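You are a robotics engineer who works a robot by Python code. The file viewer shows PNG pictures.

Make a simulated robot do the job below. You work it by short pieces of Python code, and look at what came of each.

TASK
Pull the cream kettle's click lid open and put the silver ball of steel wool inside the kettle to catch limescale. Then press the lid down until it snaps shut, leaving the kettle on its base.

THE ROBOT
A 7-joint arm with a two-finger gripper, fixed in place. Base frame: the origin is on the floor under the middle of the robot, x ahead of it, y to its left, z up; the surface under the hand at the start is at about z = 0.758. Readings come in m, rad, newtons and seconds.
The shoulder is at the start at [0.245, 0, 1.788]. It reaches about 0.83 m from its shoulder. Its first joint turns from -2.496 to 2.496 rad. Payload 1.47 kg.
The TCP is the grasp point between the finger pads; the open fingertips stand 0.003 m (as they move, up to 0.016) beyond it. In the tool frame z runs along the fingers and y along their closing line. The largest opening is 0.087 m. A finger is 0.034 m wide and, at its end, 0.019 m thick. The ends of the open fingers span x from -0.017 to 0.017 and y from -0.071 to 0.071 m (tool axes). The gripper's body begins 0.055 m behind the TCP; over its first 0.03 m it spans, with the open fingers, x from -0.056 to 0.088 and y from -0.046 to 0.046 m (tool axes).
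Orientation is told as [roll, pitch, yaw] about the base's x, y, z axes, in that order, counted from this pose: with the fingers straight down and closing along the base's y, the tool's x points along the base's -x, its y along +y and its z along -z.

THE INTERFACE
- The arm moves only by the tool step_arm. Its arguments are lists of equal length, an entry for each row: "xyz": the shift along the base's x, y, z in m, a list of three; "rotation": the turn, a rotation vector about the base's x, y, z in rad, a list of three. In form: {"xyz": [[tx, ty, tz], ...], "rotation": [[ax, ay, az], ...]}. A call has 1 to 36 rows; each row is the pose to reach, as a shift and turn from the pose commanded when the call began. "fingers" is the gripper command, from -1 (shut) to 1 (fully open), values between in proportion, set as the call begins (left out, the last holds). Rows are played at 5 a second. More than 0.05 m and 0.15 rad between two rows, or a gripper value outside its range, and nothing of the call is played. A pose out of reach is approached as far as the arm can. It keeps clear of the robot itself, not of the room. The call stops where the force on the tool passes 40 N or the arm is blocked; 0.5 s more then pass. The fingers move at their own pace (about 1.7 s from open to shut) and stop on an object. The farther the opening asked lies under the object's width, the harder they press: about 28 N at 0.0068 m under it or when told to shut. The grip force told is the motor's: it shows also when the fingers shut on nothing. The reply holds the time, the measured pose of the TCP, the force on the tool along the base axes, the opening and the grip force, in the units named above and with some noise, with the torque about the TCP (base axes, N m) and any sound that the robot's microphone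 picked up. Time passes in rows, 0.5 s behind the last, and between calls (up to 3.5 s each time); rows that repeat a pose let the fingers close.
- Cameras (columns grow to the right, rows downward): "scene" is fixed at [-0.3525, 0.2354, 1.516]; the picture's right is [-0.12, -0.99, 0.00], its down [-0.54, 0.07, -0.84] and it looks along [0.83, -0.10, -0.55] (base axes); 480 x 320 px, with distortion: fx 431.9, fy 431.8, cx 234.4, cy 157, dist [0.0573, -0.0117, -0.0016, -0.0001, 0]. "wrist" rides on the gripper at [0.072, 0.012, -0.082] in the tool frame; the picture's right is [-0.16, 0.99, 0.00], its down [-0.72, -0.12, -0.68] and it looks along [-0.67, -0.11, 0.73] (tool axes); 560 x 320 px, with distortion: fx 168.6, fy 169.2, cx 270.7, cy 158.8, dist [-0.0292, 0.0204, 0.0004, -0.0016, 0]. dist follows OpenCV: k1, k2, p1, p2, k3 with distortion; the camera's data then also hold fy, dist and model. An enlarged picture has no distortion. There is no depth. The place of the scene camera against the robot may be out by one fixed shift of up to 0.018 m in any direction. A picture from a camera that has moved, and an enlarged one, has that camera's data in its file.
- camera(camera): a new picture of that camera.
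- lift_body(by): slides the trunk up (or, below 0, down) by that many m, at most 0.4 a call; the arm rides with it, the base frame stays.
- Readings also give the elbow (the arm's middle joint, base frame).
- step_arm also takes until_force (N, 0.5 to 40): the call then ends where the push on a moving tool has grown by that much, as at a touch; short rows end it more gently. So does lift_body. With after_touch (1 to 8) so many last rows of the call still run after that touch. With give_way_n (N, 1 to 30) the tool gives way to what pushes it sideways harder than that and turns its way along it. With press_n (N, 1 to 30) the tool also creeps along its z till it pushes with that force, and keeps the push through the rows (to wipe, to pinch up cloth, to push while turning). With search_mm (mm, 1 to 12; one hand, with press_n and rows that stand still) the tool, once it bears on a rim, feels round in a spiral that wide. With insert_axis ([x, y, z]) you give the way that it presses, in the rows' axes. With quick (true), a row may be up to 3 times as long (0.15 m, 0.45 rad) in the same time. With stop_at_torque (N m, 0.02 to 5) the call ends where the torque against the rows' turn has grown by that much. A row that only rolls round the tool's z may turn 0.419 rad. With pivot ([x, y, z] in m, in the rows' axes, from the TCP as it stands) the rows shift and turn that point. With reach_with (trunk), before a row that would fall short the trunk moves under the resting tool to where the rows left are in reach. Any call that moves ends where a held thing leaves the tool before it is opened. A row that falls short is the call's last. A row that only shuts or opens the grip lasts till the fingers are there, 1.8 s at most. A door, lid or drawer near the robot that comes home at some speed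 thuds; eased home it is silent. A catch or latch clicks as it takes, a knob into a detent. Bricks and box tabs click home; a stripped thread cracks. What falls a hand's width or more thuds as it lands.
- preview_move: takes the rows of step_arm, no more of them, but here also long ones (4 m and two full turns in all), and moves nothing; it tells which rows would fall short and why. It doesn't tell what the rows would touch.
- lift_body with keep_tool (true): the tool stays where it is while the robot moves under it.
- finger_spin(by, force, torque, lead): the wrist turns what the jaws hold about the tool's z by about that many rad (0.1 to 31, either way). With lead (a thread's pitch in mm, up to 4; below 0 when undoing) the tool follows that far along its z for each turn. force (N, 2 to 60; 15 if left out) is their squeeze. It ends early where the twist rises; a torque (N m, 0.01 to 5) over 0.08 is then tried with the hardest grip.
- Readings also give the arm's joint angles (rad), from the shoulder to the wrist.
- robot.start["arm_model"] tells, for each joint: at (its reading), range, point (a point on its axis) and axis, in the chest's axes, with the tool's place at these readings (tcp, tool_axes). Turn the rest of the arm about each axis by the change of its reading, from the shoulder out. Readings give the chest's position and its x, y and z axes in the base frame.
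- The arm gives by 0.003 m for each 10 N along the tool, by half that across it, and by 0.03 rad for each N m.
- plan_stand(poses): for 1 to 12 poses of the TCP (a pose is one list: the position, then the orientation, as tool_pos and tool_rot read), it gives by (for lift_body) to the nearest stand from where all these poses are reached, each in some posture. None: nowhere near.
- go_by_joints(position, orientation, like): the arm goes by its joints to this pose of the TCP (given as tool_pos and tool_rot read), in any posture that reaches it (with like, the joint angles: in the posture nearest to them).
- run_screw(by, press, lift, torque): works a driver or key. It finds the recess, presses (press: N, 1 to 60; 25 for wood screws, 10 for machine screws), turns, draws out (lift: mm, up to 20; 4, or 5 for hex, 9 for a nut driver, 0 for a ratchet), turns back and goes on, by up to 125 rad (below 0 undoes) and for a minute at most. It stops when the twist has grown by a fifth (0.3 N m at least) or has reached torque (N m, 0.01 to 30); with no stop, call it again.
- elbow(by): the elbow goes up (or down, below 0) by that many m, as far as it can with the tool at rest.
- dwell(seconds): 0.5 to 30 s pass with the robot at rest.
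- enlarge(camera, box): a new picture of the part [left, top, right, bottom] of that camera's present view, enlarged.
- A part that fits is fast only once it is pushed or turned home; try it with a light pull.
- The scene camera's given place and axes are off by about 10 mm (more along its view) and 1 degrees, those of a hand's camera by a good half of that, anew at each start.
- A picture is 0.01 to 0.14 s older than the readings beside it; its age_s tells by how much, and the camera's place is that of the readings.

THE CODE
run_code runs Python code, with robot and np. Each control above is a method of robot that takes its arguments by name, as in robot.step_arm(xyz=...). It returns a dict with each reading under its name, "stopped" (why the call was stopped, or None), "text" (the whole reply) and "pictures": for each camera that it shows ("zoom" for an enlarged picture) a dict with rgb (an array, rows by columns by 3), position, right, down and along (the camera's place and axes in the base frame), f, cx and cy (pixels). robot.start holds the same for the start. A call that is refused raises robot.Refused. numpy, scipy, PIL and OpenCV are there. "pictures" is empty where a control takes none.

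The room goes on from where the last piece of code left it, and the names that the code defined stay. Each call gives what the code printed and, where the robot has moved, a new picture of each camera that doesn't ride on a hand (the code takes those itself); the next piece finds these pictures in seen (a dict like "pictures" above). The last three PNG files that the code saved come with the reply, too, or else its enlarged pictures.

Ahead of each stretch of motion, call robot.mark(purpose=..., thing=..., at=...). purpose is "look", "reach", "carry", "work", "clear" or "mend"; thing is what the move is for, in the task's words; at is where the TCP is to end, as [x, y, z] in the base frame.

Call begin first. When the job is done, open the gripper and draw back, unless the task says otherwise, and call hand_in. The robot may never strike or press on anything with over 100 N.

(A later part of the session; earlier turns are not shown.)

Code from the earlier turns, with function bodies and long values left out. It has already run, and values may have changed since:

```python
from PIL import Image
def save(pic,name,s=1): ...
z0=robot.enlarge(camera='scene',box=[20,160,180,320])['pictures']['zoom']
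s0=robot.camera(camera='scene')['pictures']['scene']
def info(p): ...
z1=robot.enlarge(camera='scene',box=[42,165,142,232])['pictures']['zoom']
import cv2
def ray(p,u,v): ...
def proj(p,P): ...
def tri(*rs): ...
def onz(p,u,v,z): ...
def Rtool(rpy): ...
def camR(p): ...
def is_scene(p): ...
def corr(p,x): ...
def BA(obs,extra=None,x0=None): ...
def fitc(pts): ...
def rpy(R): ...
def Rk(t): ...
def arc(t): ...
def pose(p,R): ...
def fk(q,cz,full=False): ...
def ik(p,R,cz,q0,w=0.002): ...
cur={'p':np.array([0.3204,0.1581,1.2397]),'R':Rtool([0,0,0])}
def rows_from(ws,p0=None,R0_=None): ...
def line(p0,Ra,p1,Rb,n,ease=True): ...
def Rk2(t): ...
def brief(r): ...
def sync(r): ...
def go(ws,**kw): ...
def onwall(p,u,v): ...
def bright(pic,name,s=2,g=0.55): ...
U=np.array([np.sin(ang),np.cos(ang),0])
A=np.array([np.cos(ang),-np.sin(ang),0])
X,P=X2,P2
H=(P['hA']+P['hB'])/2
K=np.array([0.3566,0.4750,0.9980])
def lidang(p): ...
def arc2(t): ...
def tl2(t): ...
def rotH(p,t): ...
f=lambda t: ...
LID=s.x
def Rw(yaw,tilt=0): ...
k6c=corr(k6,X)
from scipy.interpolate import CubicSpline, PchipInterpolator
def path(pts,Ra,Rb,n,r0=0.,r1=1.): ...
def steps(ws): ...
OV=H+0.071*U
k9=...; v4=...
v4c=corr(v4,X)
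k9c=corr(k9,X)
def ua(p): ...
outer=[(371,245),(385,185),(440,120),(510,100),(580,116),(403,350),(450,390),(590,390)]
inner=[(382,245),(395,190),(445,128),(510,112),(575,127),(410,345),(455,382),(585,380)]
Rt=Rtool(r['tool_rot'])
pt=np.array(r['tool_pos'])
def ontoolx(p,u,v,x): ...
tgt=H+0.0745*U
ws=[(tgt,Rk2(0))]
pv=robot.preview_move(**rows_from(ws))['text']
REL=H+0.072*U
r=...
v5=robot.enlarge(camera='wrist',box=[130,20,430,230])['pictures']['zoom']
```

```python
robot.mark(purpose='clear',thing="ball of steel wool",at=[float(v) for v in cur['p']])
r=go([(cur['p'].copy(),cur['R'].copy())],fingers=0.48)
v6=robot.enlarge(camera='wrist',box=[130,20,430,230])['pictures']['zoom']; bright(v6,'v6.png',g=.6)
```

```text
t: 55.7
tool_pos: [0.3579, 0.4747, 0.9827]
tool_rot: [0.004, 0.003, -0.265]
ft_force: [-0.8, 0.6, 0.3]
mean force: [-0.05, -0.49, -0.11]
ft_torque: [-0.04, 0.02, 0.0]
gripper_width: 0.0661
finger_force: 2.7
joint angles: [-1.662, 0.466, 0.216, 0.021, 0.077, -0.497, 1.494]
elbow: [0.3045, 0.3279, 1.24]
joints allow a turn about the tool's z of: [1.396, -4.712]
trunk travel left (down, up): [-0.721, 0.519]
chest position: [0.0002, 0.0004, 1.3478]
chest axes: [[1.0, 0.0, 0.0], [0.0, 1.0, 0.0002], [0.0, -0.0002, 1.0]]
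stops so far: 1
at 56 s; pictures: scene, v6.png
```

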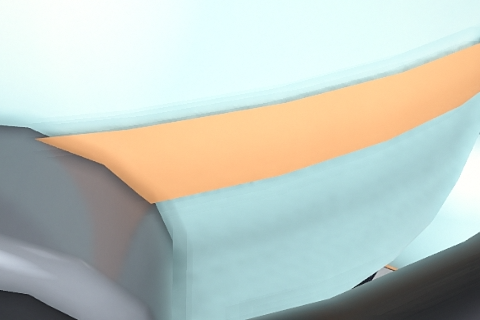

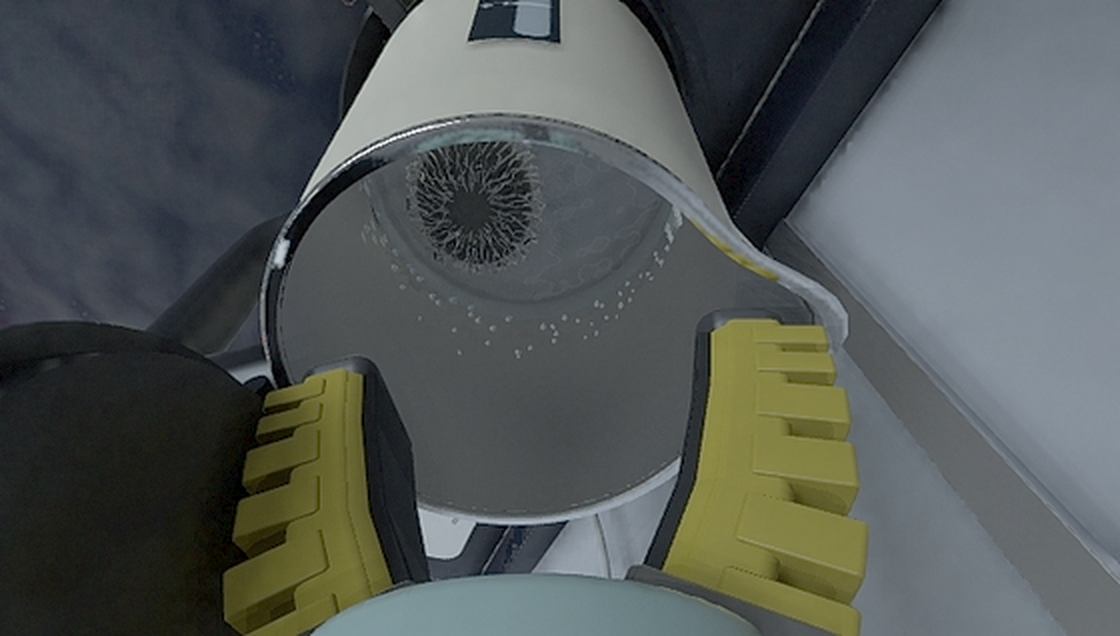

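```python
v7=robot.enlarge(camera='wrist',box=[130,20,430,230])['pictures']['zoom']; bright(v7,'v7.png',g=.6)
v8=robot.camera(camera='wrist')['pictures']['wrist']; bright(v8,'v8.png',g=.5)
print(info(v5));print(info(v6));print(info(v7))
```

```text
{'position': array([0.29  , 0.5048, 1.0631]), 'right': array([0.4118, 0.9113, 0.0023]), 'down': array([ 0.6696, -0.3042,  0.6776]), 'along': array([ 0.6181, -0.2775, -0.7355]), 'f': 253.6, 'cx': 264.9, 'cy': 210.4, 'age_s': 0.015}
{'position': array([0.29  , 0.5051, 1.0632]), 'right': array([0.4116, 0.9114, 0.0033]), 'down': array([ 0.6694, -0.3048,  0.6775]), 'along': array([ 0.6184, -0.2766, -0.7355]), 'f': 253.6, 'cx': 264.9, 'cy': 210.4, 'age_s': 0.031}
{'position': array([0.2901, 0.5048, 1.0631]), 'right': array([0.4118, 0.9113, 0.0022]), 'down': array([ 0.6695, -0.3042,  0.6777]), 'along': array([ 0.6182, -0.2776, -0.7354]), 'f': 253.6, 'cx': 264.9, 'cy': 210.4, 'age_s': 0.043}
at 58 s; pictures: v7.png, v8.png
```

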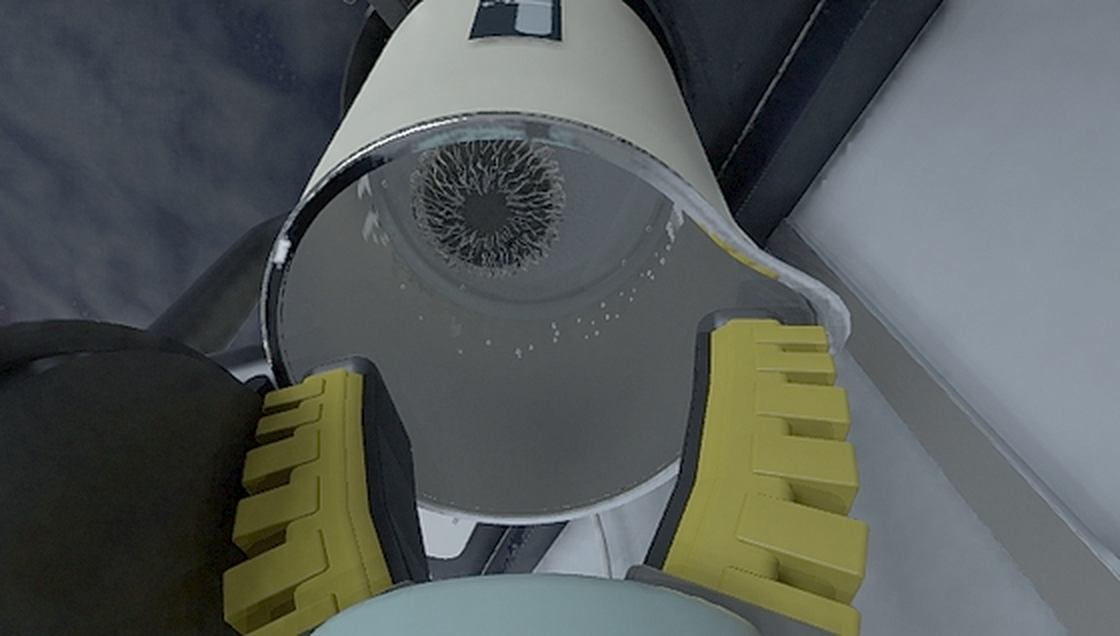

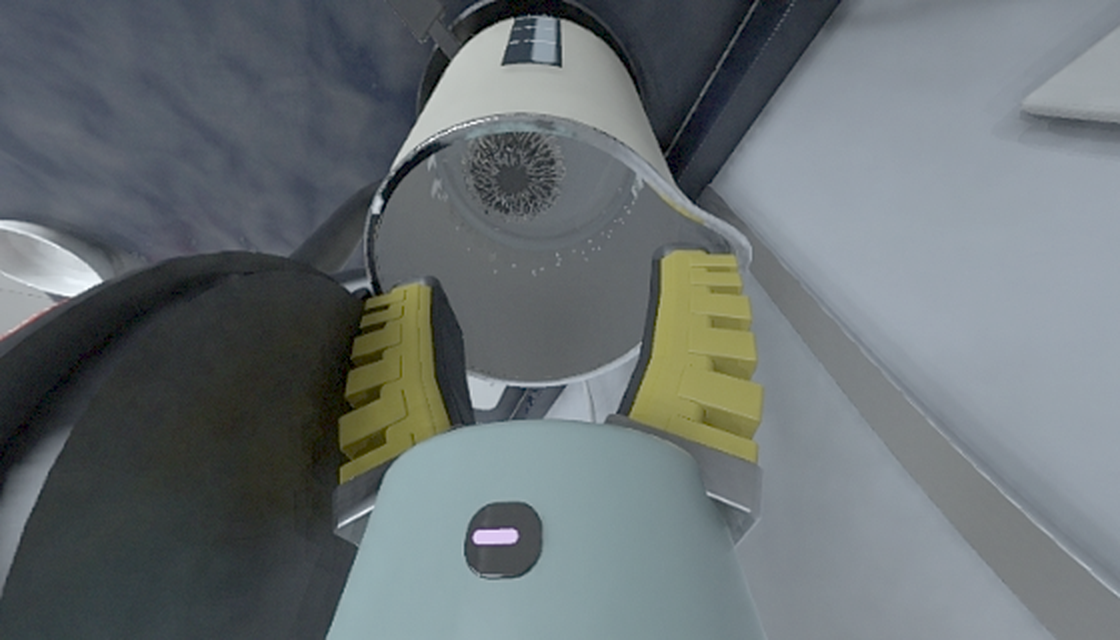

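```python
a=np.asarray(v5['rgb']).astype(np.float32).mean(2); b=np.asarray(v7['rgb']).astype(np.float32).mean(2)
ov=np.stack([a,b,b],2); ov=(ov/255)**.45*255
Image.fromarray(ov.astype(np.uint8)).crop((130,0,450,200)).resize((1280,800),Image.LANCZOS).save('ov.png')
b1=robot.enlarge(camera='wrist',box=[180,0,350,97])['pictures']['zoom']; bright(b1,'b1.png',g=.45)
# scene: start against after opening
sa=np.asarray(s0['rgb']).astype(np.float32).mean(2)
pts=np.array([[u,v] for v in np.arange(170,320,.2) for u in np.arange(30,180,.2)])
def resamp(p):
    K_=np.array([[s0['f'],0,s0['cx']],[0,s0['fy'],s0['cy']],[0,0,1]])
    n=cv2.undistortPoints(pts.reshape(-1,1,2),K_,np.array(s0['dist']))[:,0]
    m=(n*p['f']+[p['cx'],p['cy']]).astype(np.float32).reshape(750,750,2)
    return cv2.remap(np.asarray(p['rgb']).astype(np.float32).mean(2),m[...,0],m[...,1],cv2.INTER_LINEAR)
a=resamp(z0);b=resamp(k9); ov=np.stack([a,b,b],2); Image.fromarray(((ov/255)**.6*255).astype(np.uint8)).save('ov2.png')
```

```text
at 58 s; pictures: ov.png, b1.png, ov2.png
```

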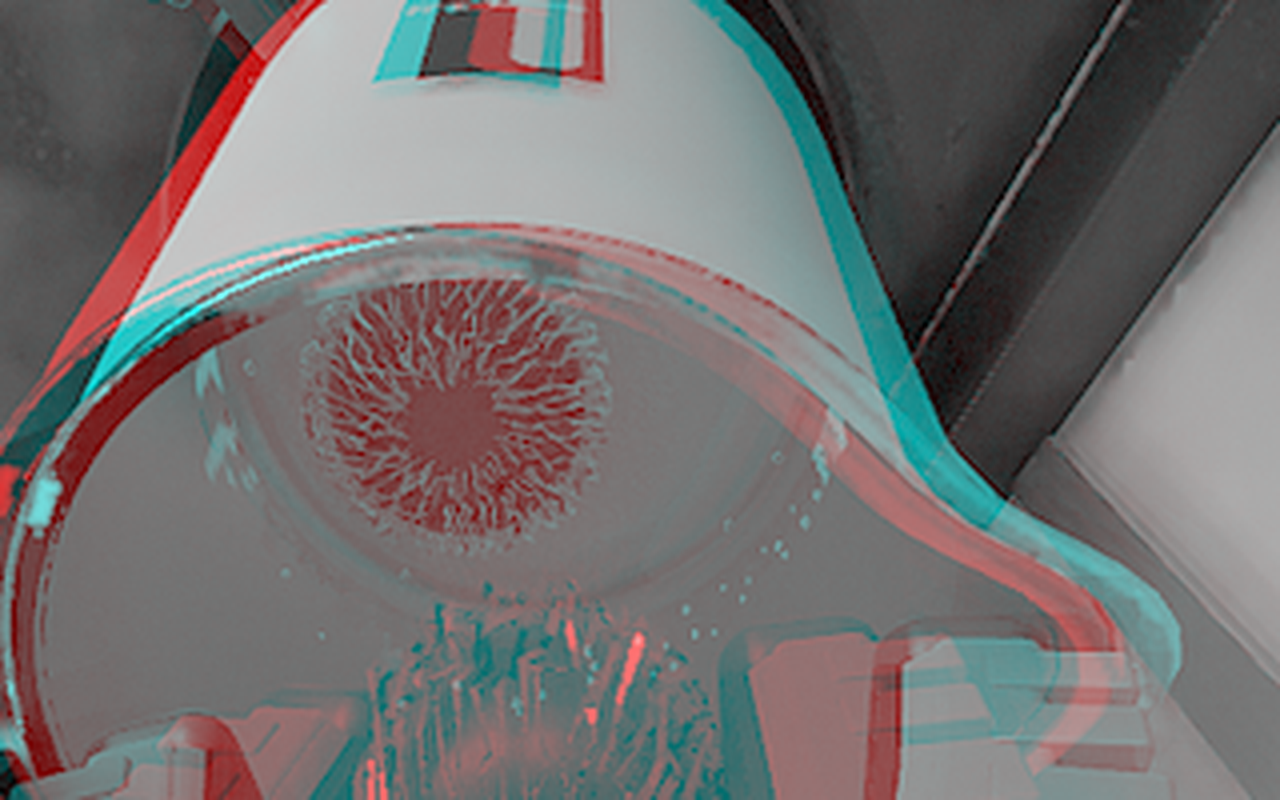

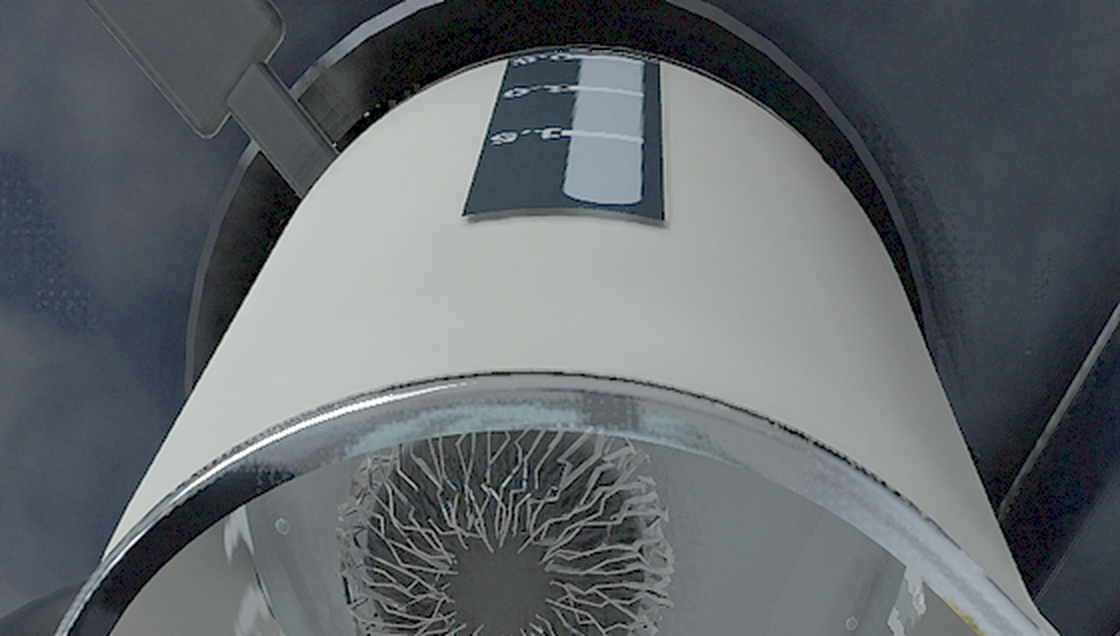

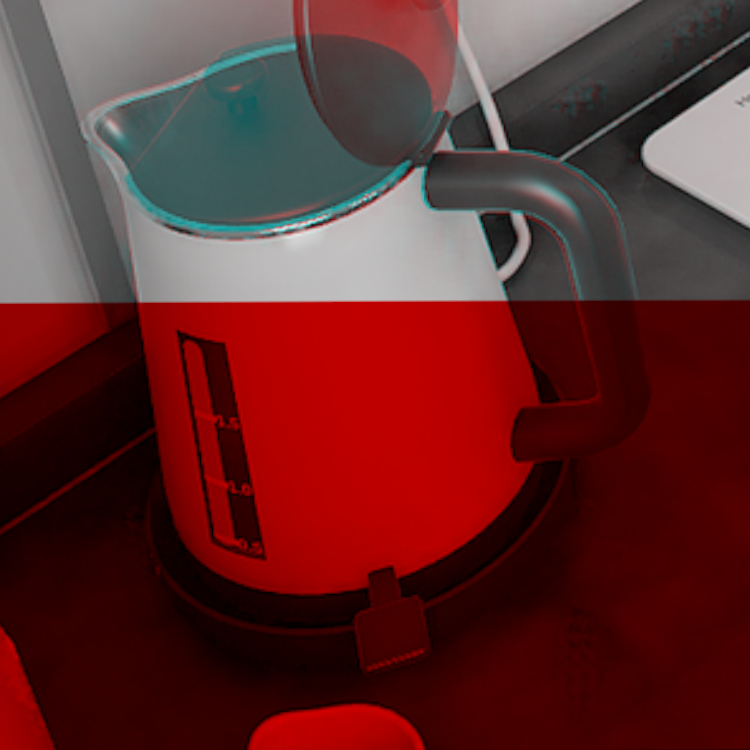

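```python
v7c=corr(v7,X); v5c=corr(v5,X)
c5,r5=fitc([onz(v5c,u/2,v/2,.967) for u,v in [(235,300),(247,235),(285,185),(360,132),(460,112),(560,130),(620,160)]])
c7,r7=fitc([onz(v7c,u/2,v/2,.967) for u,v in [(261,300),(273,240),(312,188),(390,132),(500,112),(590,130),(650,163),(500,525),(620,503)]])
print(ua(np.r_[c5,0]),r5,ua(np.r_[c7,0]),r7)
H0=H.copy(); K0=K.copy()
from matplotlib.path import Path
hand=np.array([(-.02,.016),(.02,.016),(.036,0),(.044,-.02),(.047,-.045),(.047,-.06),(.04,-.062),(.04,-.2),(-.04,-.2),(-.04,-.062),(-.047,-.06),(-.047,-.045),(-.044,-.02),(-.036,0)])
lidp=np.array([(0,-.004),(.008,-.009),(.1,-.009),(.104,.004),(.08,.007),(.0865,.017),(.0865,.028),(.0615,.028),(.0615,.017),(.066,.007),(0,.004)])
def dens(p,n=12): return np.concatenate([np.linspace(a,b,n) for a,b in zip(p,np.roll(p,-1,0))])
def hand2d(u,z,t):
    t=np.radians(t); ey=np.array([np.cos(t),np.sin(t)]); ez=np.array([np.sin(t),-np.cos(t)])
    return np.array([u,z])+dens(hand)[:,:1]*ey+dens(hand)[:,1:]*ez
def lid2d(t,du=.005):
    t=np.radians(t); return np.array([du,H0[2]])+dens(lidp)[:,:1]*[np.cos(t),np.sin(t)]+dens(lidp)[:,1:]*[-np.sin(t),np.cos(t)]
def clr(u,z,t,L=82.6):
    h=hand2d(u,z,t);l=lid2d(L); d=np.linalg.norm(h[:,None]-l[None],axis=2).min()
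    return -d if Path(h).contains_points(l).any() else d
key=np.array([(.074,.9827,0),(.076,1.03,0),(.074,1.075,5),(.058,1.112,20),(.02,1.128,38),(-.025,1.118,54),(-.053,1.09,64),(-.056,1.064,68)])
def keypath(key,n):
    d=np.r_[0,np.cumsum(np.hypot(np.linalg.norm(np.diff(key[:,:2],axis=0),axis=1),np.radians(np.diff(key[:,2]))*.15))]; d/=d[-1]
    sp=PchipInterpolator(d,key); s=np.arange(1,n+1)/n; s=0.5*s+0.5*(3*s*s-2*s**3); return sp(s)
def W3(u,z,a=0.): p=H0+u*U+a*A; p[2]=z; return p
kp=keypath(key,15)
print([round(clr(*k),3) for k in kp])
ws=[(cur['p'].copy(),cur['R'].copy())]*3+[(W3(u,z,.0005),Rk2(t)) for u,z,t in kp]
print(steps(ws),robot.preview_move(**rows_from(ws))['text'])
```

```text
[ 0.0606 -0.0015  0.    ] 0.05918677515418905 [0.0662 0.0009 0.    ] 0.06017977902407176
Traceback (most recent call last):
  File "code44", line 6, in <module>
    from matplotlib.path import Path
ModuleNotFoundError: No module named 'matplotlib'
at 58 s; pictures: none, as the robot has not moved
```

```python
hand=np.array([(-.02,.016),(.02,.016),(.036,0),(.044,-.02),(.047,-.045),(.047,-.06),(.04,-.062),(.04,-.2),(-.04,-.2),(-.04,-.062),(-.047,-.06),(-.047,-.045),(-.044,-.02),(-.036,0)])
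lidp=np.array([(0,-.004),(.008,-.009),(.1,-.009),(.104,.004),(.08,.007),(.0865,.017),(.0865,.028),(.0615,.028),(.0615,.017),(.066,.007),(0,.004)])
def dens(p,n=12): return np.concatenate([np.linspace(a,b,n) for a,b in zip(p,np.roll(p,-1,0))])
def hand2d(u,z,t):
    t=np.radians(t); ey=np.array([np.cos(t),np.sin(t)]); ez=np.array([np.sin(t),-np.cos(t)])
    return np.array([u,z])+dens(hand)[:,:1]*ey+dens(hand)[:,1:]*ez
def lid2d(t,du=.005):
    t=np.radians(t); return np.array([du,H0[2]])+dens(lidp)[:,:1]*[np.cos(t),np.sin(t)]+dens(lidp)[:,1:]*[-np.sin(t),np.cos(t)]
def clr(u,z,t,L=82.6):
    h=(hand2d(u,z,t)*1000).astype(np.float32);l=lid2d(L)*1000
    return -max(cv2.pointPolygonTest(h,(float(a),float(b)),True) for a,b in l)/1000
key=np.array([(.074,.9827,0),(.076,1.03,0),(.074,1.075,5),(.058,1.112,20),(.02,1.128,38),(-.025,1.118,54),(-.053,1.09,64),(-.056,1.064,68)])
def keypath(key,n):
    d=np.r_[0,np.cumsum(np.hypot(np.linalg.norm(np.diff(key[:,:2],axis=0),axis=1),np.radians(np.diff(key[:,2]))*.15))]; d/=d[-1]
    sp=PchipInterpolator(d,key); s=np.arange(1,n+1)/n; s=0.5*s+0.5*(3*s*s-2*s**3); return sp(s)
def W3(u,z,a=0.): p=H0+u*U+a*A; p[2]=z; return p
kp=keypath(key,16)
print([round(clr(*k),3) for k in kp])
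ws=[(cur['p'].copy(),cur['R'].copy())]*3+[(W3(u,z,.0005),Rk2(t)) for u,z,t in kp]
print(steps(ws),robot.preview_move(**rows_from(ws))['text'])
```

```text
[0.003, 0.002, 0.003, 0.005, 0.012, 0.02, 0.026, 0.028, 0.028, 0.029, 0.034, 0.034, 0.034, 0.034, 0.03, 0.026]
(np.float64(0.0224), 0.14) would fall short: row 14, 15, 16, 17, 18, 19 (row 14: joint 3, 4 at its end (1 is at the shoulder); short by 0.012 m and 0.052 rad; the last pose is in reach with the trunk moved by 0.05 m; with reach_with the robot looks for a place from which the rows are in reach)
at 58 s; pictures: scene
```

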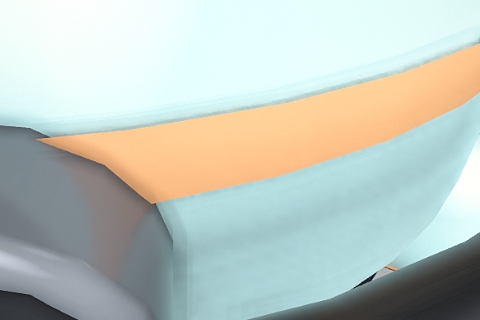

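```python
def pushpose(L,du=.005,extra=0.,t0=6.):
    t=t0+L*(68-t0)/82.6 if L>0 else t0
    l=np.radians(L); c=np.array([du,H0[2]])+.074*np.array([np.cos(l),np.sin(l)])+.028*np.array([-np.sin(l),np.cos(l)])
    ez=np.array([np.sin(np.radians(t)),-np.cos(np.radians(t))]); p=c-(0.014+extra)*ez
    return p[0],p[1],t
print(pushpose(82.6),pushpose(0))
for dz in (.04,.05,.06,.07):
    o=np.array([0,0,-dz])
    key=np.array([(.074,.9827+dz,0),(.075,1.07,4),(.060,1.106,18),(.022,1.121,36),(-.02,1.113,53),(-.046,1.088,64),pushpose(82.6,extra=.014)])
    kp=keypath(key,13)
    ws=[(W3(u,z,.0005)+o,Rk2(t)) for u,z,t in list(kp)+[pushpose(L) for L in np.arange(82,-8,-6)]]
    print(dz,min(clr(*k) for k in kp),steps(ws),robot.preview_move(**rows_from(ws))['text'][:250])
```

```text
(np.float64(-0.026216492363921907), np.float64(1.0536318007302634), 68.0) (np.float64(0.07753660151425285), np.float64(1.013320672237076), 6.0)
0.04 0.002175645425661906 (np.float64(0.0205), 0.147) would fall short: row 9, 10, 11, 12, 13, 14 (row 9: joint 3, 4 at its end (1 is at the shoulder); short by 0.013 m and 0.087 rad; another posture of the arm reaches the last pose; with reach_with the robot looks for a place from which the rows are in
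0.05 0.003188234991030965 (np.float64(0.0204), 0.142) would fall short: row 9, 10, 11, 12 (row 9: joint 3, 4 at its end (1 is at the shoulder); short by 0.01 m and 0.07 rad; another posture of the arm reaches the last pose; with reach_with the robot looks for a place from which the rows are in reach)
0.06 0.005365575597210009 (np.float64(0.0203), 0.138) would fall short: row 9, 10 (row 9: joint 4 at its end (1 is at the shoulder); short by 0.009 m and 0.052 rad; another posture of the arm reaches the last pose; with reach_with the robot looks for a place from which the rows are in reach)
0.07 0.008275902844395881 (np.float64(0.02), 0.134) every row is in reach
at 58 s; pictures: scene
```

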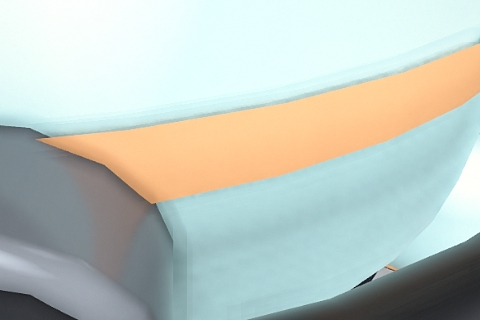

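```python
robot.mark(purpose='clear',thing="kettle",at=[float(v) for v in cur['p']+[0,0,.075]])
r=go([(cur['p'].copy(),cur['R'].copy())],fingers=-1)
v9=robot.enlarge(camera='wrist',box=[130,20,430,230])['pictures']['zoom']; bright(v9,'v9.png',g=.6)
r=robot.lift_body(by=0.075); print(r['text']); sync(r); print(ua(cur['p']))
v10=robot.enlarge(camera='wrist',box=[130,0,430,210])['pictures']['zoom']; bright(v10,'v10.png',g=.6)
k10=robot.enlarge(camera='scene',box=[20,160,180,320])['pictures']['zoom']; bright(k10,'k10.png',g=.55)
```

```text
t: 59.1
tool_pos: [0.358, 0.4743, 0.9812]
tool_rot: [0.004, 0.003, -0.265]
ft_force: [-0.4, 0.3, -0.6]
mean force: [-0.12, -0.06, 0.13]
ft_torque: [-0.03, -0.02, 0.01]
gripper_width: 0.0002
finger_force: 17.6
joint angles: [-1.662, 0.464, 0.218, 0.021, 0.079, -0.499, 1.491]
elbow: [0.3048, 0.3265, 1.237]
joints allow a turn about the tool's z of: [1.396, -4.712]
trunk travel left (down, up): [-0.721, 0.519]
chest position: [0.0002, 0.0003, 1.3478]
chest axes: [[1.0, 0.0, 0.0], [0.0, 1.0, 0.0], [0.0, 0.0, 1.0]]
stops so far: 1
t: 60.6
tool_pos: [0.3571, 0.4746, 1.0554]
tool_rot: [0.002, 0.003, -0.265]
ft_force: [0.0, 0.1, -0.2]
ft_torque: [0.01, 0.01, -0.02]
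gripper_width: 0.0002
finger_force: 17.7
joint angles: [-1.665, 0.463, 0.22, 0.026, 0.082, -0.503, 1.492]
elbow: [0.3038, 0.3248, 1.3113]
trunk travel left (down, up): [-0.796, 0.444]
chest position: [0.0008, 0.0007, 1.4219]
chest axes: [[1.0, 0.0, 0.0], [0.0, 1.0, 0.0], [0.0, 0.0, 1.0]]
stops so far: 1
[0.0739 0.0006 1.0554]
at 61 s; pictures: scene, v9.png, v10.png, k10.png
```

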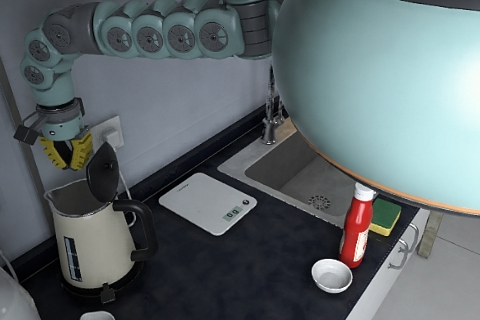

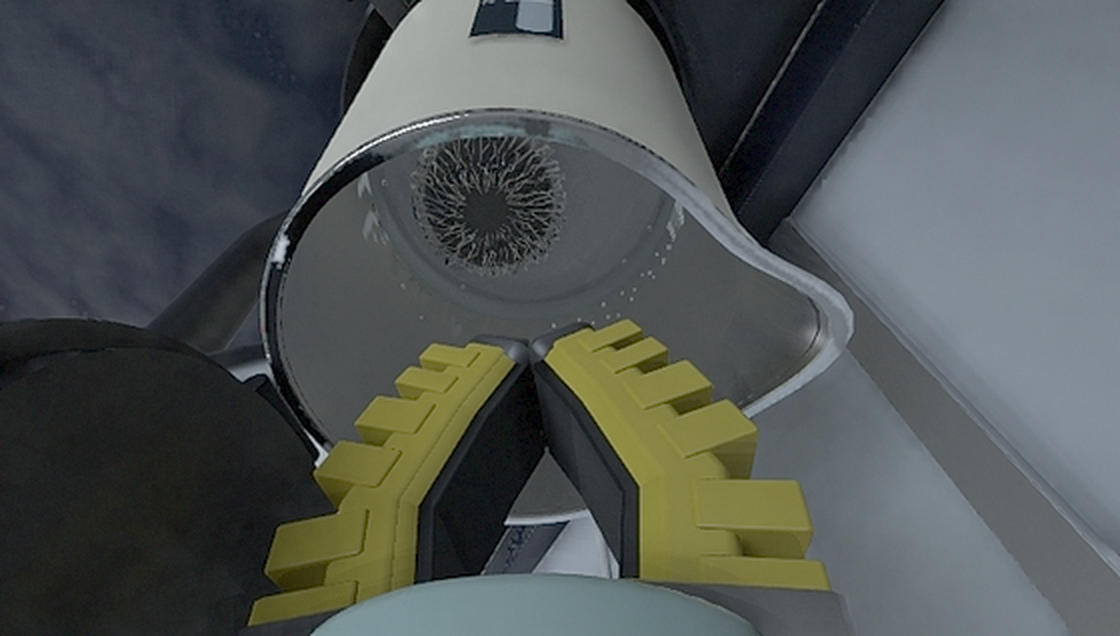

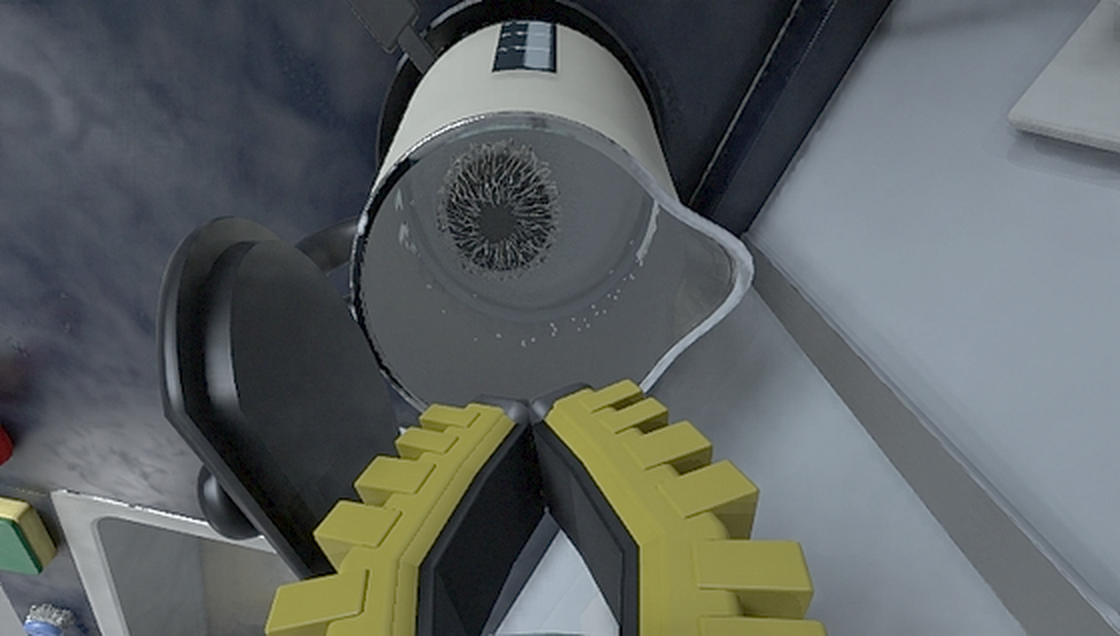

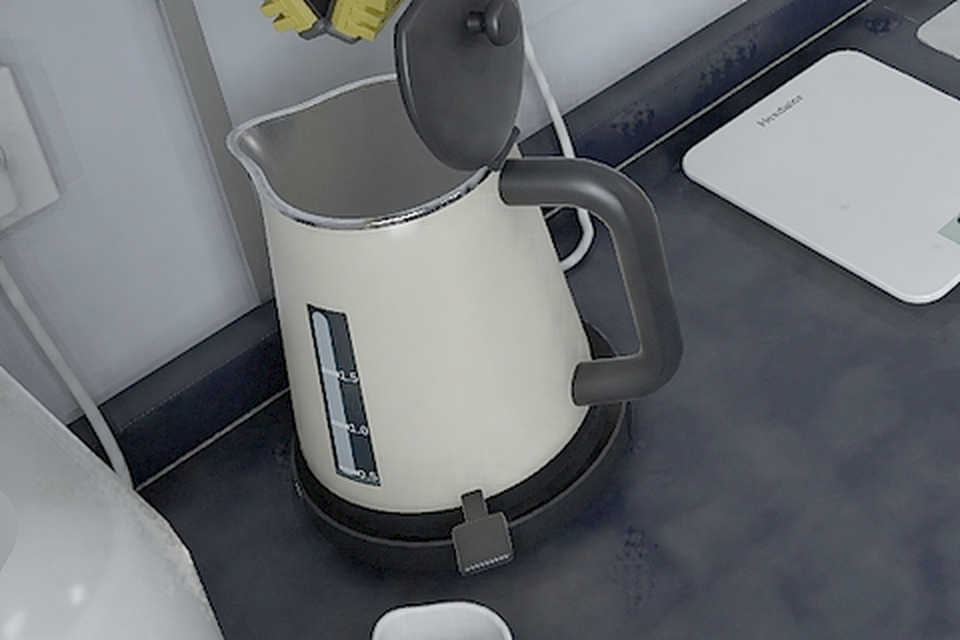

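```python
a=np.asarray(z0['rgb']).astype(np.float32).mean(2); b=np.asarray(k10['rgb']).astype(np.float32).mean(2)
b*=a[150:200,180:260].mean()/b[150:200,180:260].mean()
ov=np.clip(np.stack([a,b,b],2),0,255); Image.fromarray(((ov/255)**.5*255).astype(np.uint8)).crop((100,20,370,310)).resize((945,1015),Image.LANCZOS).save('ov.png')
def shift(box):
    l,t,r_,b_=box; m=8
    A_=cv2.resize(a[t:b_,l:r_],None,fx=4,fy=4,interpolation=cv2.INTER_CUBIC); B_=cv2.resize(b[t-m:b_+m,l-m:r_+m],None,fx=4,fy=4,interpolation=cv2.INTER_CUBIC)
    _,mx,_,loc=cv2.minMaxLoc(cv2.matchTemplate(B_,A_,cv2.TM_CCOEFF_NORMED)); return np.array(loc)/4-m,round(mx,2)
for nm,box in dict(wintop=(152,148,182,170),winbot=(168,225,196,246),lever=(226,244,260,290),htop=(250,78,290,108),hbot=(286,178,330,208),spout=(116,56,136,90),scale=(340,70,370,100)).items(): print(nm,shift(box))
z0c=corr(z0,X)
for p in (np.array([.30,.48,.80]),np.array([.33,.39,.955])): print('per 5mm U',proj(z0c,p+.005*U)-proj(z0c,p),'per 2mm z',proj(z0c,p+[0,0,.002])-proj(z0c,p))
k11=robot.enlarge(camera='scene',box=[35,125,165,225])['pictures']['zoom']; bright(k11,'k11.png',g=.6); k11c=corr(k11,X)
print(2*proj(k11c,rotH(P['knob'],LID)+.005*U))
```

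```text
wintop (array([-3.  , -0.25]), 0.97)
winbot (array([-2.75, -0.25]), 0.95)
lever (array([-2.25, -1.75]), 0.96)
htop (array([-4.  , -2.25]), 0.84)
hbot (array([-3.75, -2.75]), 0.97)
spout (array([-5.25,  0.5 ]), 0.76)
scale (array([0., 0.]), 1.0)
per 5mm U [[-4.5458 -0.5111]] per 2mm z [[-0.377  -1.2994]]
per 5mm U [[-4.883  -0.4411]] per 2mm z [[-0.3117 -1.5652]]
[[560.6198 262.1205]]
at 61 s; pictures: ov.png, k11.png
```

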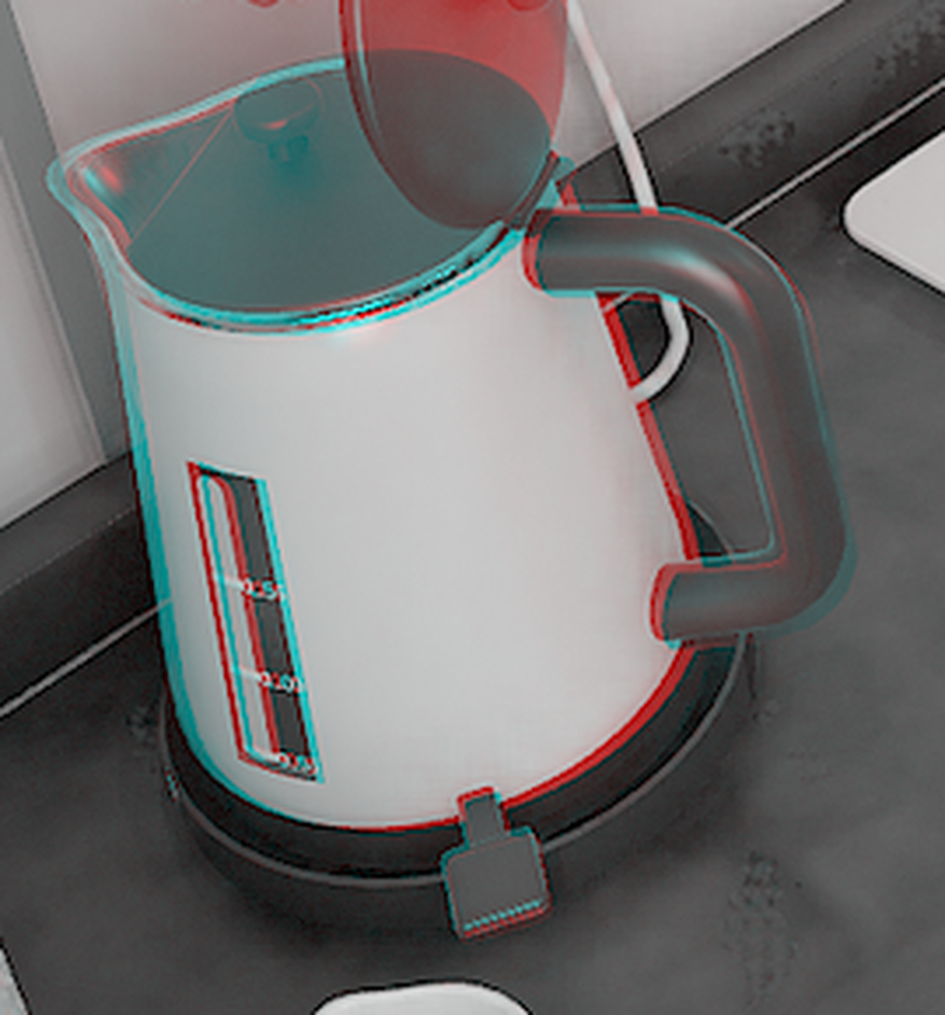

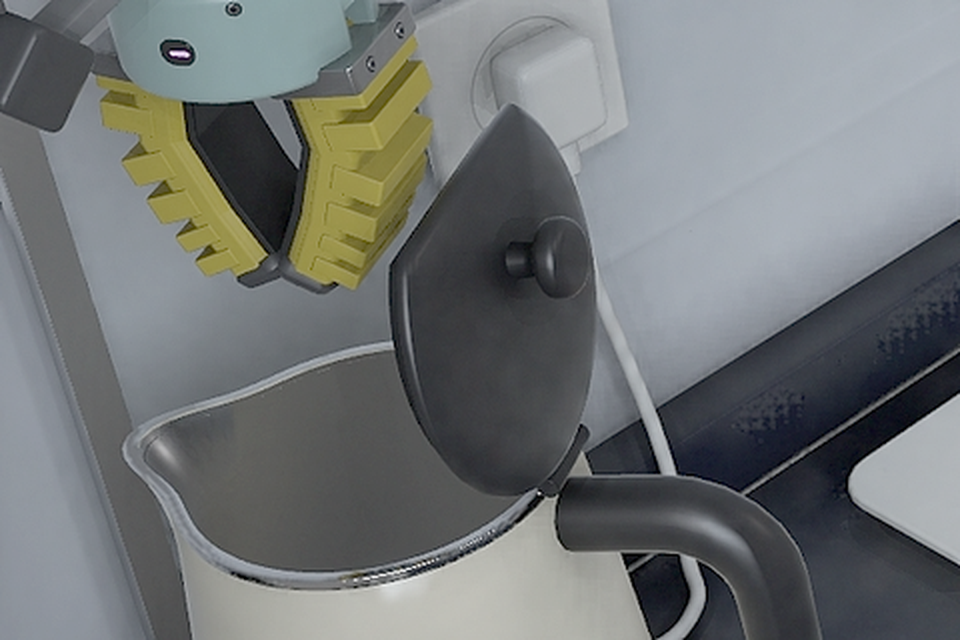

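```python
Rt=cur['R']; pt=cur['p']
print('scene',[ontoolx(k11c,u/2,v/2,.013) for u,v in [(241,285),(278,262),(325,292),(200,272),(352,288)]])
v10c=corr(v10,X)
print('wrist',[ontoolx(v10c,u/2,v/2,.013) for u,v in [(476,396),(528,405),(580,383)]])
print('knob',ua(tri(ray(k11c,561/2,257/2),ray(v10c,232/2,500/2))[0]))
print('hinge',ua(onz(k11c,548/2,489/2,.973)),ua(onz(k11c,583/2,430/2,.973)))
key=np.array([(ua(cur['p'])[0],cur['p'][2],0),(.072,1.08,6),(.058,1.106,19),(.022,1.120,36),(-.02,1.112,53),(-.044,1.088,64),pushpose(82.6,extra=.012)])
kp=keypath(key,13)
ws=[(W3(u,z,.001),Rk2(t)) for u,z,t in kp]
wp=[(W3(u,z,.001),Rk2(t)) for u,z,t in [pushpose(L,t0=7) for L in np.arange(82,-10,-6)]]
print([round(clr(*k),3) for k in kp],steps(ws),robot.preview_move(**rows_from(ws+wp))['text'][:250])
```

```text
scene [array([0.013 , 0.0129, 0.0158]), array([ 0.013 , -0.0009,  0.0062]), array([ 0.013 , -0.0133,  0.0156]), array([0.013 , 0.0248, 0.0123]), array([ 0.013 , -0.0221,  0.0133])]
wrist [array([ 0.013 , -0.0122,  0.0143]), array([0.013 , 0.0004, 0.0078]), array([0.013 , 0.0125, 0.0142])]
knob [-0.007   0.0033  1.0486]
hinge [ 0.0037 -0.0142  0.973 ] [0.0036 0.0145 0.973 ]
[0.008, 0.012, 0.017, 0.021, 0.021, 0.021, 0.021, 0.027, 0.026, 0.026, 0.024, 0.016, 0.007] (np.float64(0.0192), 0.13) every row is in reach
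at 61 s; pictures: scene
```

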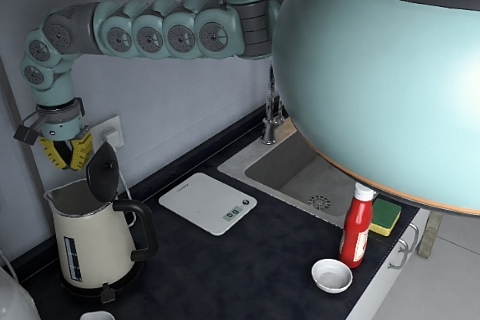

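```python
robot.mark(purpose='reach',thing="kettle's click lid",at=[float(v) for v in ws[-1][0]])
r=go(ws)
v11=robot.enlarge(camera='wrist',box=[130,20,430,230])['pictures']['zoom']; bright(v11,'v11.png',g=.6)
k12=robot.enlarge(camera='scene',box=[35,110,200,230])['pictures']['zoom']; bright(k12,'k12.png',g=.6)
```

```text
t: 65.8
tool_pos: [0.3283, 0.3671, 1.0584]
tool_rot: [1.186, -0.004, -0.261]
ft_force: [0.3, 0.0, -0.2]
ft_torque: [0.02, 0.03, -0.02]
gripper_width: 0.0002
finger_force: 16.7
joint angles: [-1.227, -0.122, -0.314, 0.548, 0.077, -0.229, 0.85]
elbow: [0.1819, 0.0485, 1.1203]
joints allow a turn about the tool's z of: [0.873, -6.109]
trunk travel left (down, up): [-0.796, 0.444]
chest position: [0.0008, 0.0007, 1.4216]
chest axes: [[1.0, 0.0, 0.0], [0.0, 1.0, 0.0001], [0.0, -0.0001, 1.0]]
stops so far: 1
at 66 s; pictures: scene, v11.png, k12.png
```

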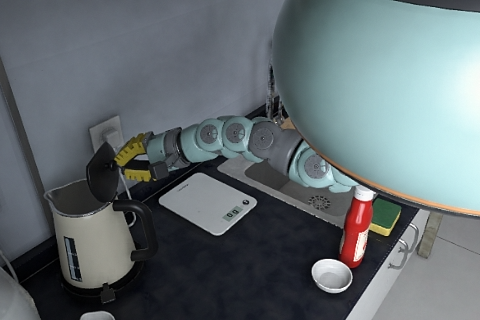

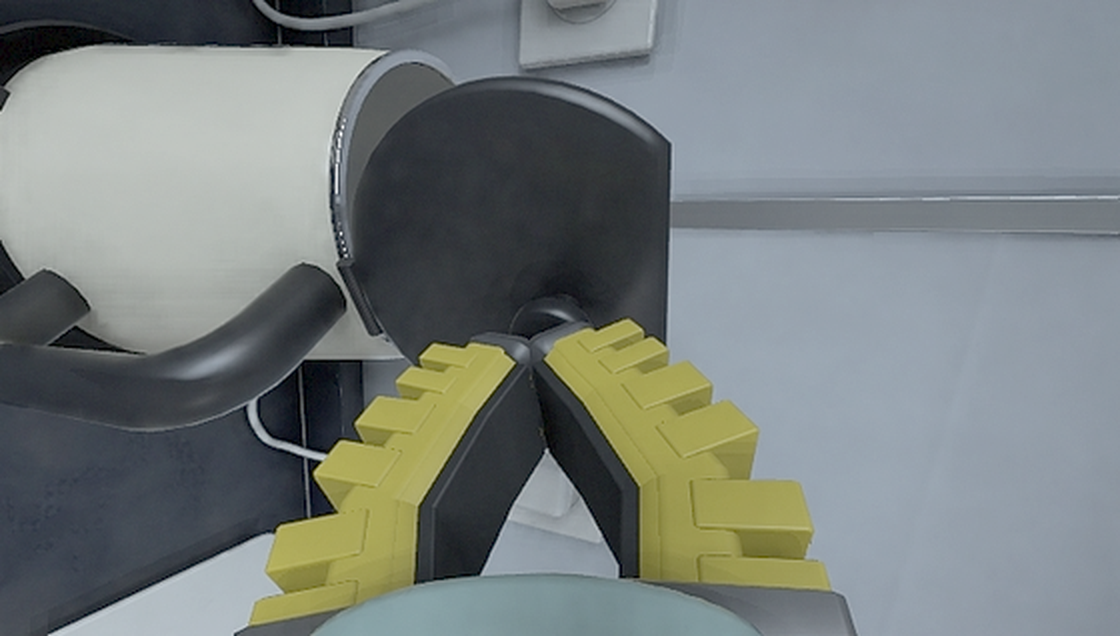

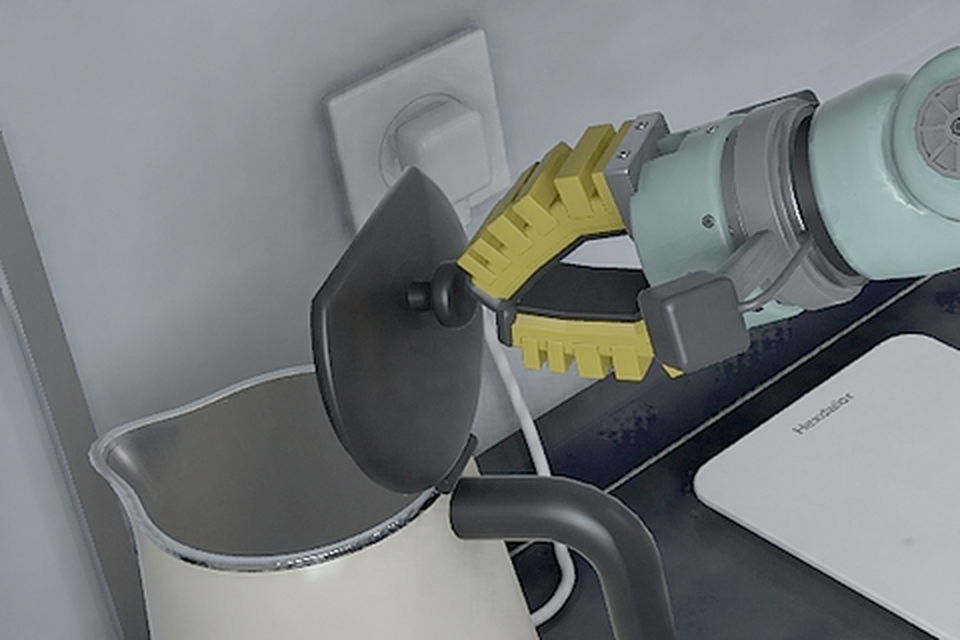

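```python
def pp(L,extra=-.001):
    u,z,t=pushpose(L,du=.0045,extra=extra,t0=7); return (W3(u,z+.0015,.001),Rk2(t))
wp=[pp(82.6,.004)]+[pp(L) for L in np.arange(81,8,-4)]
robot.mark(purpose='work',thing="kettle's click lid",at=[float(v) for v in pp(0)[0]])
print(steps(wp))
r=go(wp,until_force=5); print(ua(cur['p']))
v12=robot.enlarge(camera='wrist',box=[130,20,430,230])['pictures']['zoom']; bright(v12,'v12.png',g=.6)
k13=robot.enlarge(camera='scene',box=[30,140,165,230])['pictures']['zoom']; bright(k13,'k13.png',g=.6)
```

```text
(np.float64(0.0071), 0.052)
t: 71.1
tool_pos: [0.356, 0.4694, 1.0245]
tool_rot: [0.238, -0.006, -0.264]
ft_force: [-0.3, -0.5, 0.6]
ft_torque: [-0.03, -0.02, 0.0]
gripper_width: 0.0002
finger_force: 17.1
joint angles: [-0.826, 0.271, -0.386, 0.213, -0.524, -0.518, 1.576]
elbow: [0.2981, 0.2659, 1.2275]
joints allow a turn about the tool's z of: [1.396, -4.887]
trunk travel left (down, up): [-0.796, 0.444]
chest position: [0.0008, 0.0007, 1.4215]
chest axes: [[1.0, 0.0, 0.0], [0.0, 1.0, 0.0], [0.0, 0.0, 1.0]]
heard: click
stops so far: 1
[0.0686 0.0009 1.0245]
at 71 s; pictures: scene, v12.png, k13.png
```

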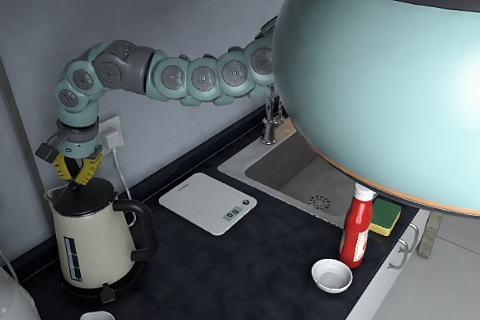

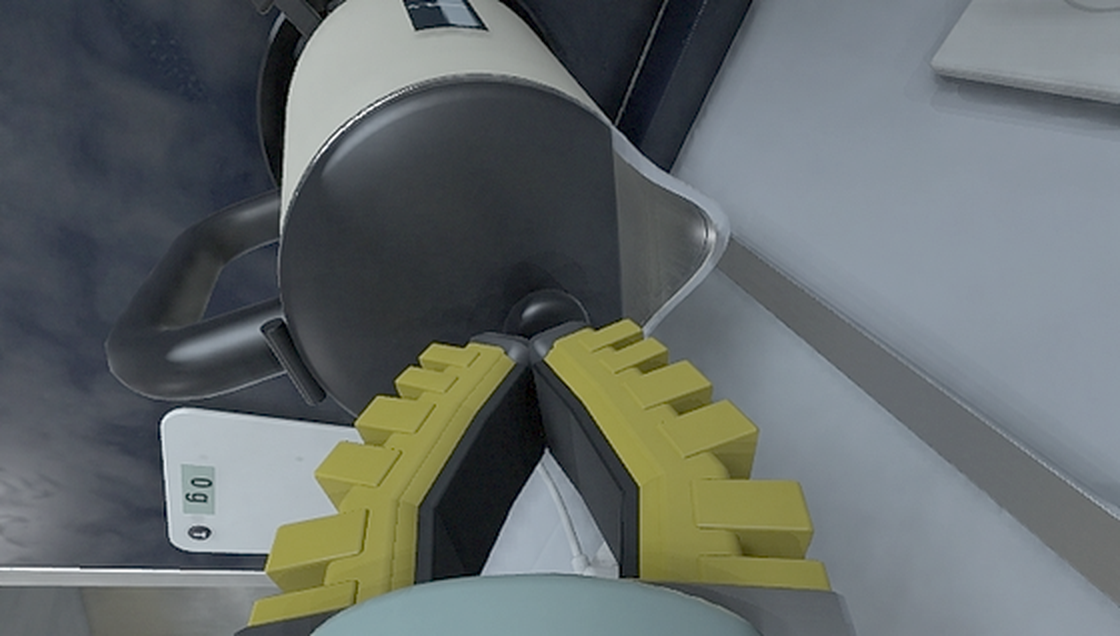

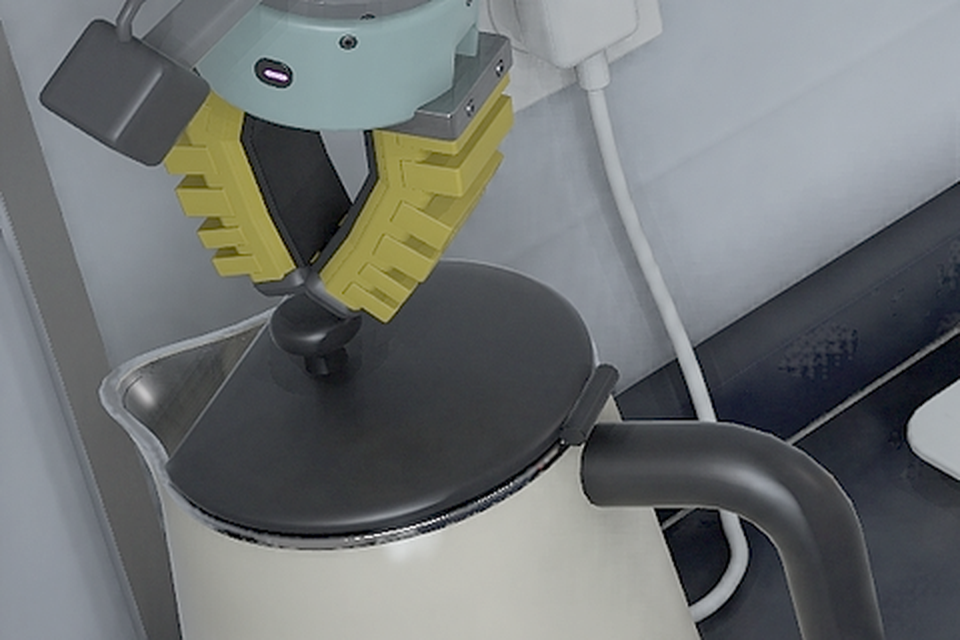

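```python
def cmp(tag):
    global a,b
    kk=robot.enlarge(camera='scene',box=[20,160,180,320])['pictures']['zoom']
    a=np.asarray(z0['rgb']).astype(np.float32).mean(2); b=np.asarray(kk['rgb']).astype(np.float32).mean(2)
    b*=a[150:200,180:260].mean()/b[150:200,180:260].mean()
    for nm,box in dict(wintop=(152,148,182,170),winbot=(168,225,196,246),lever=(226,244,260,290),htop=(250,78,290,108),hbot=(286,178,330,208),spout=(116,56,136,90),lidfront=(128,78,160,112),rim=(160,100,230,122),base=(142,240,160,270),scale=(340,70,370,100)).items(): print(nm,shift(box))
    return kk
kk=cmp('a')
k14=robot.enlarge(camera='scene',box=[42,165,142,232])['pictures']['zoom']; bright(k14,'k14.png',g=.6); bright(z1,'z1b.png',g=.6)
k15=robot.enlarge(camera='scene',box=[50,245,165,315])['pictures']['zoom']; bright(k15,'k15.png',g=.4)
```

```text
wintop (array([-3.  , -0.25]), 0.97)
winbot (array([-2.75, -0.25]), 0.95)
lever (array([-2.25, -1.75]), 0.96)
htop (array([-4.  , -2.25]), 0.84)
hbot (array([-3.75, -2.75]), 0.97)
spout (array([-5.25,  0.5 ]), 0.82)
lidfront (array([-5.  , -0.25]), 0.9)
rim (array([-5.25, -0.75]), 0.99)
base (array([0.5 , 0.75]), 0.73)
scale (array([0., 0.]), 1.0)
at 71 s; pictures: k14.png, z1b.png, k15.png
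```

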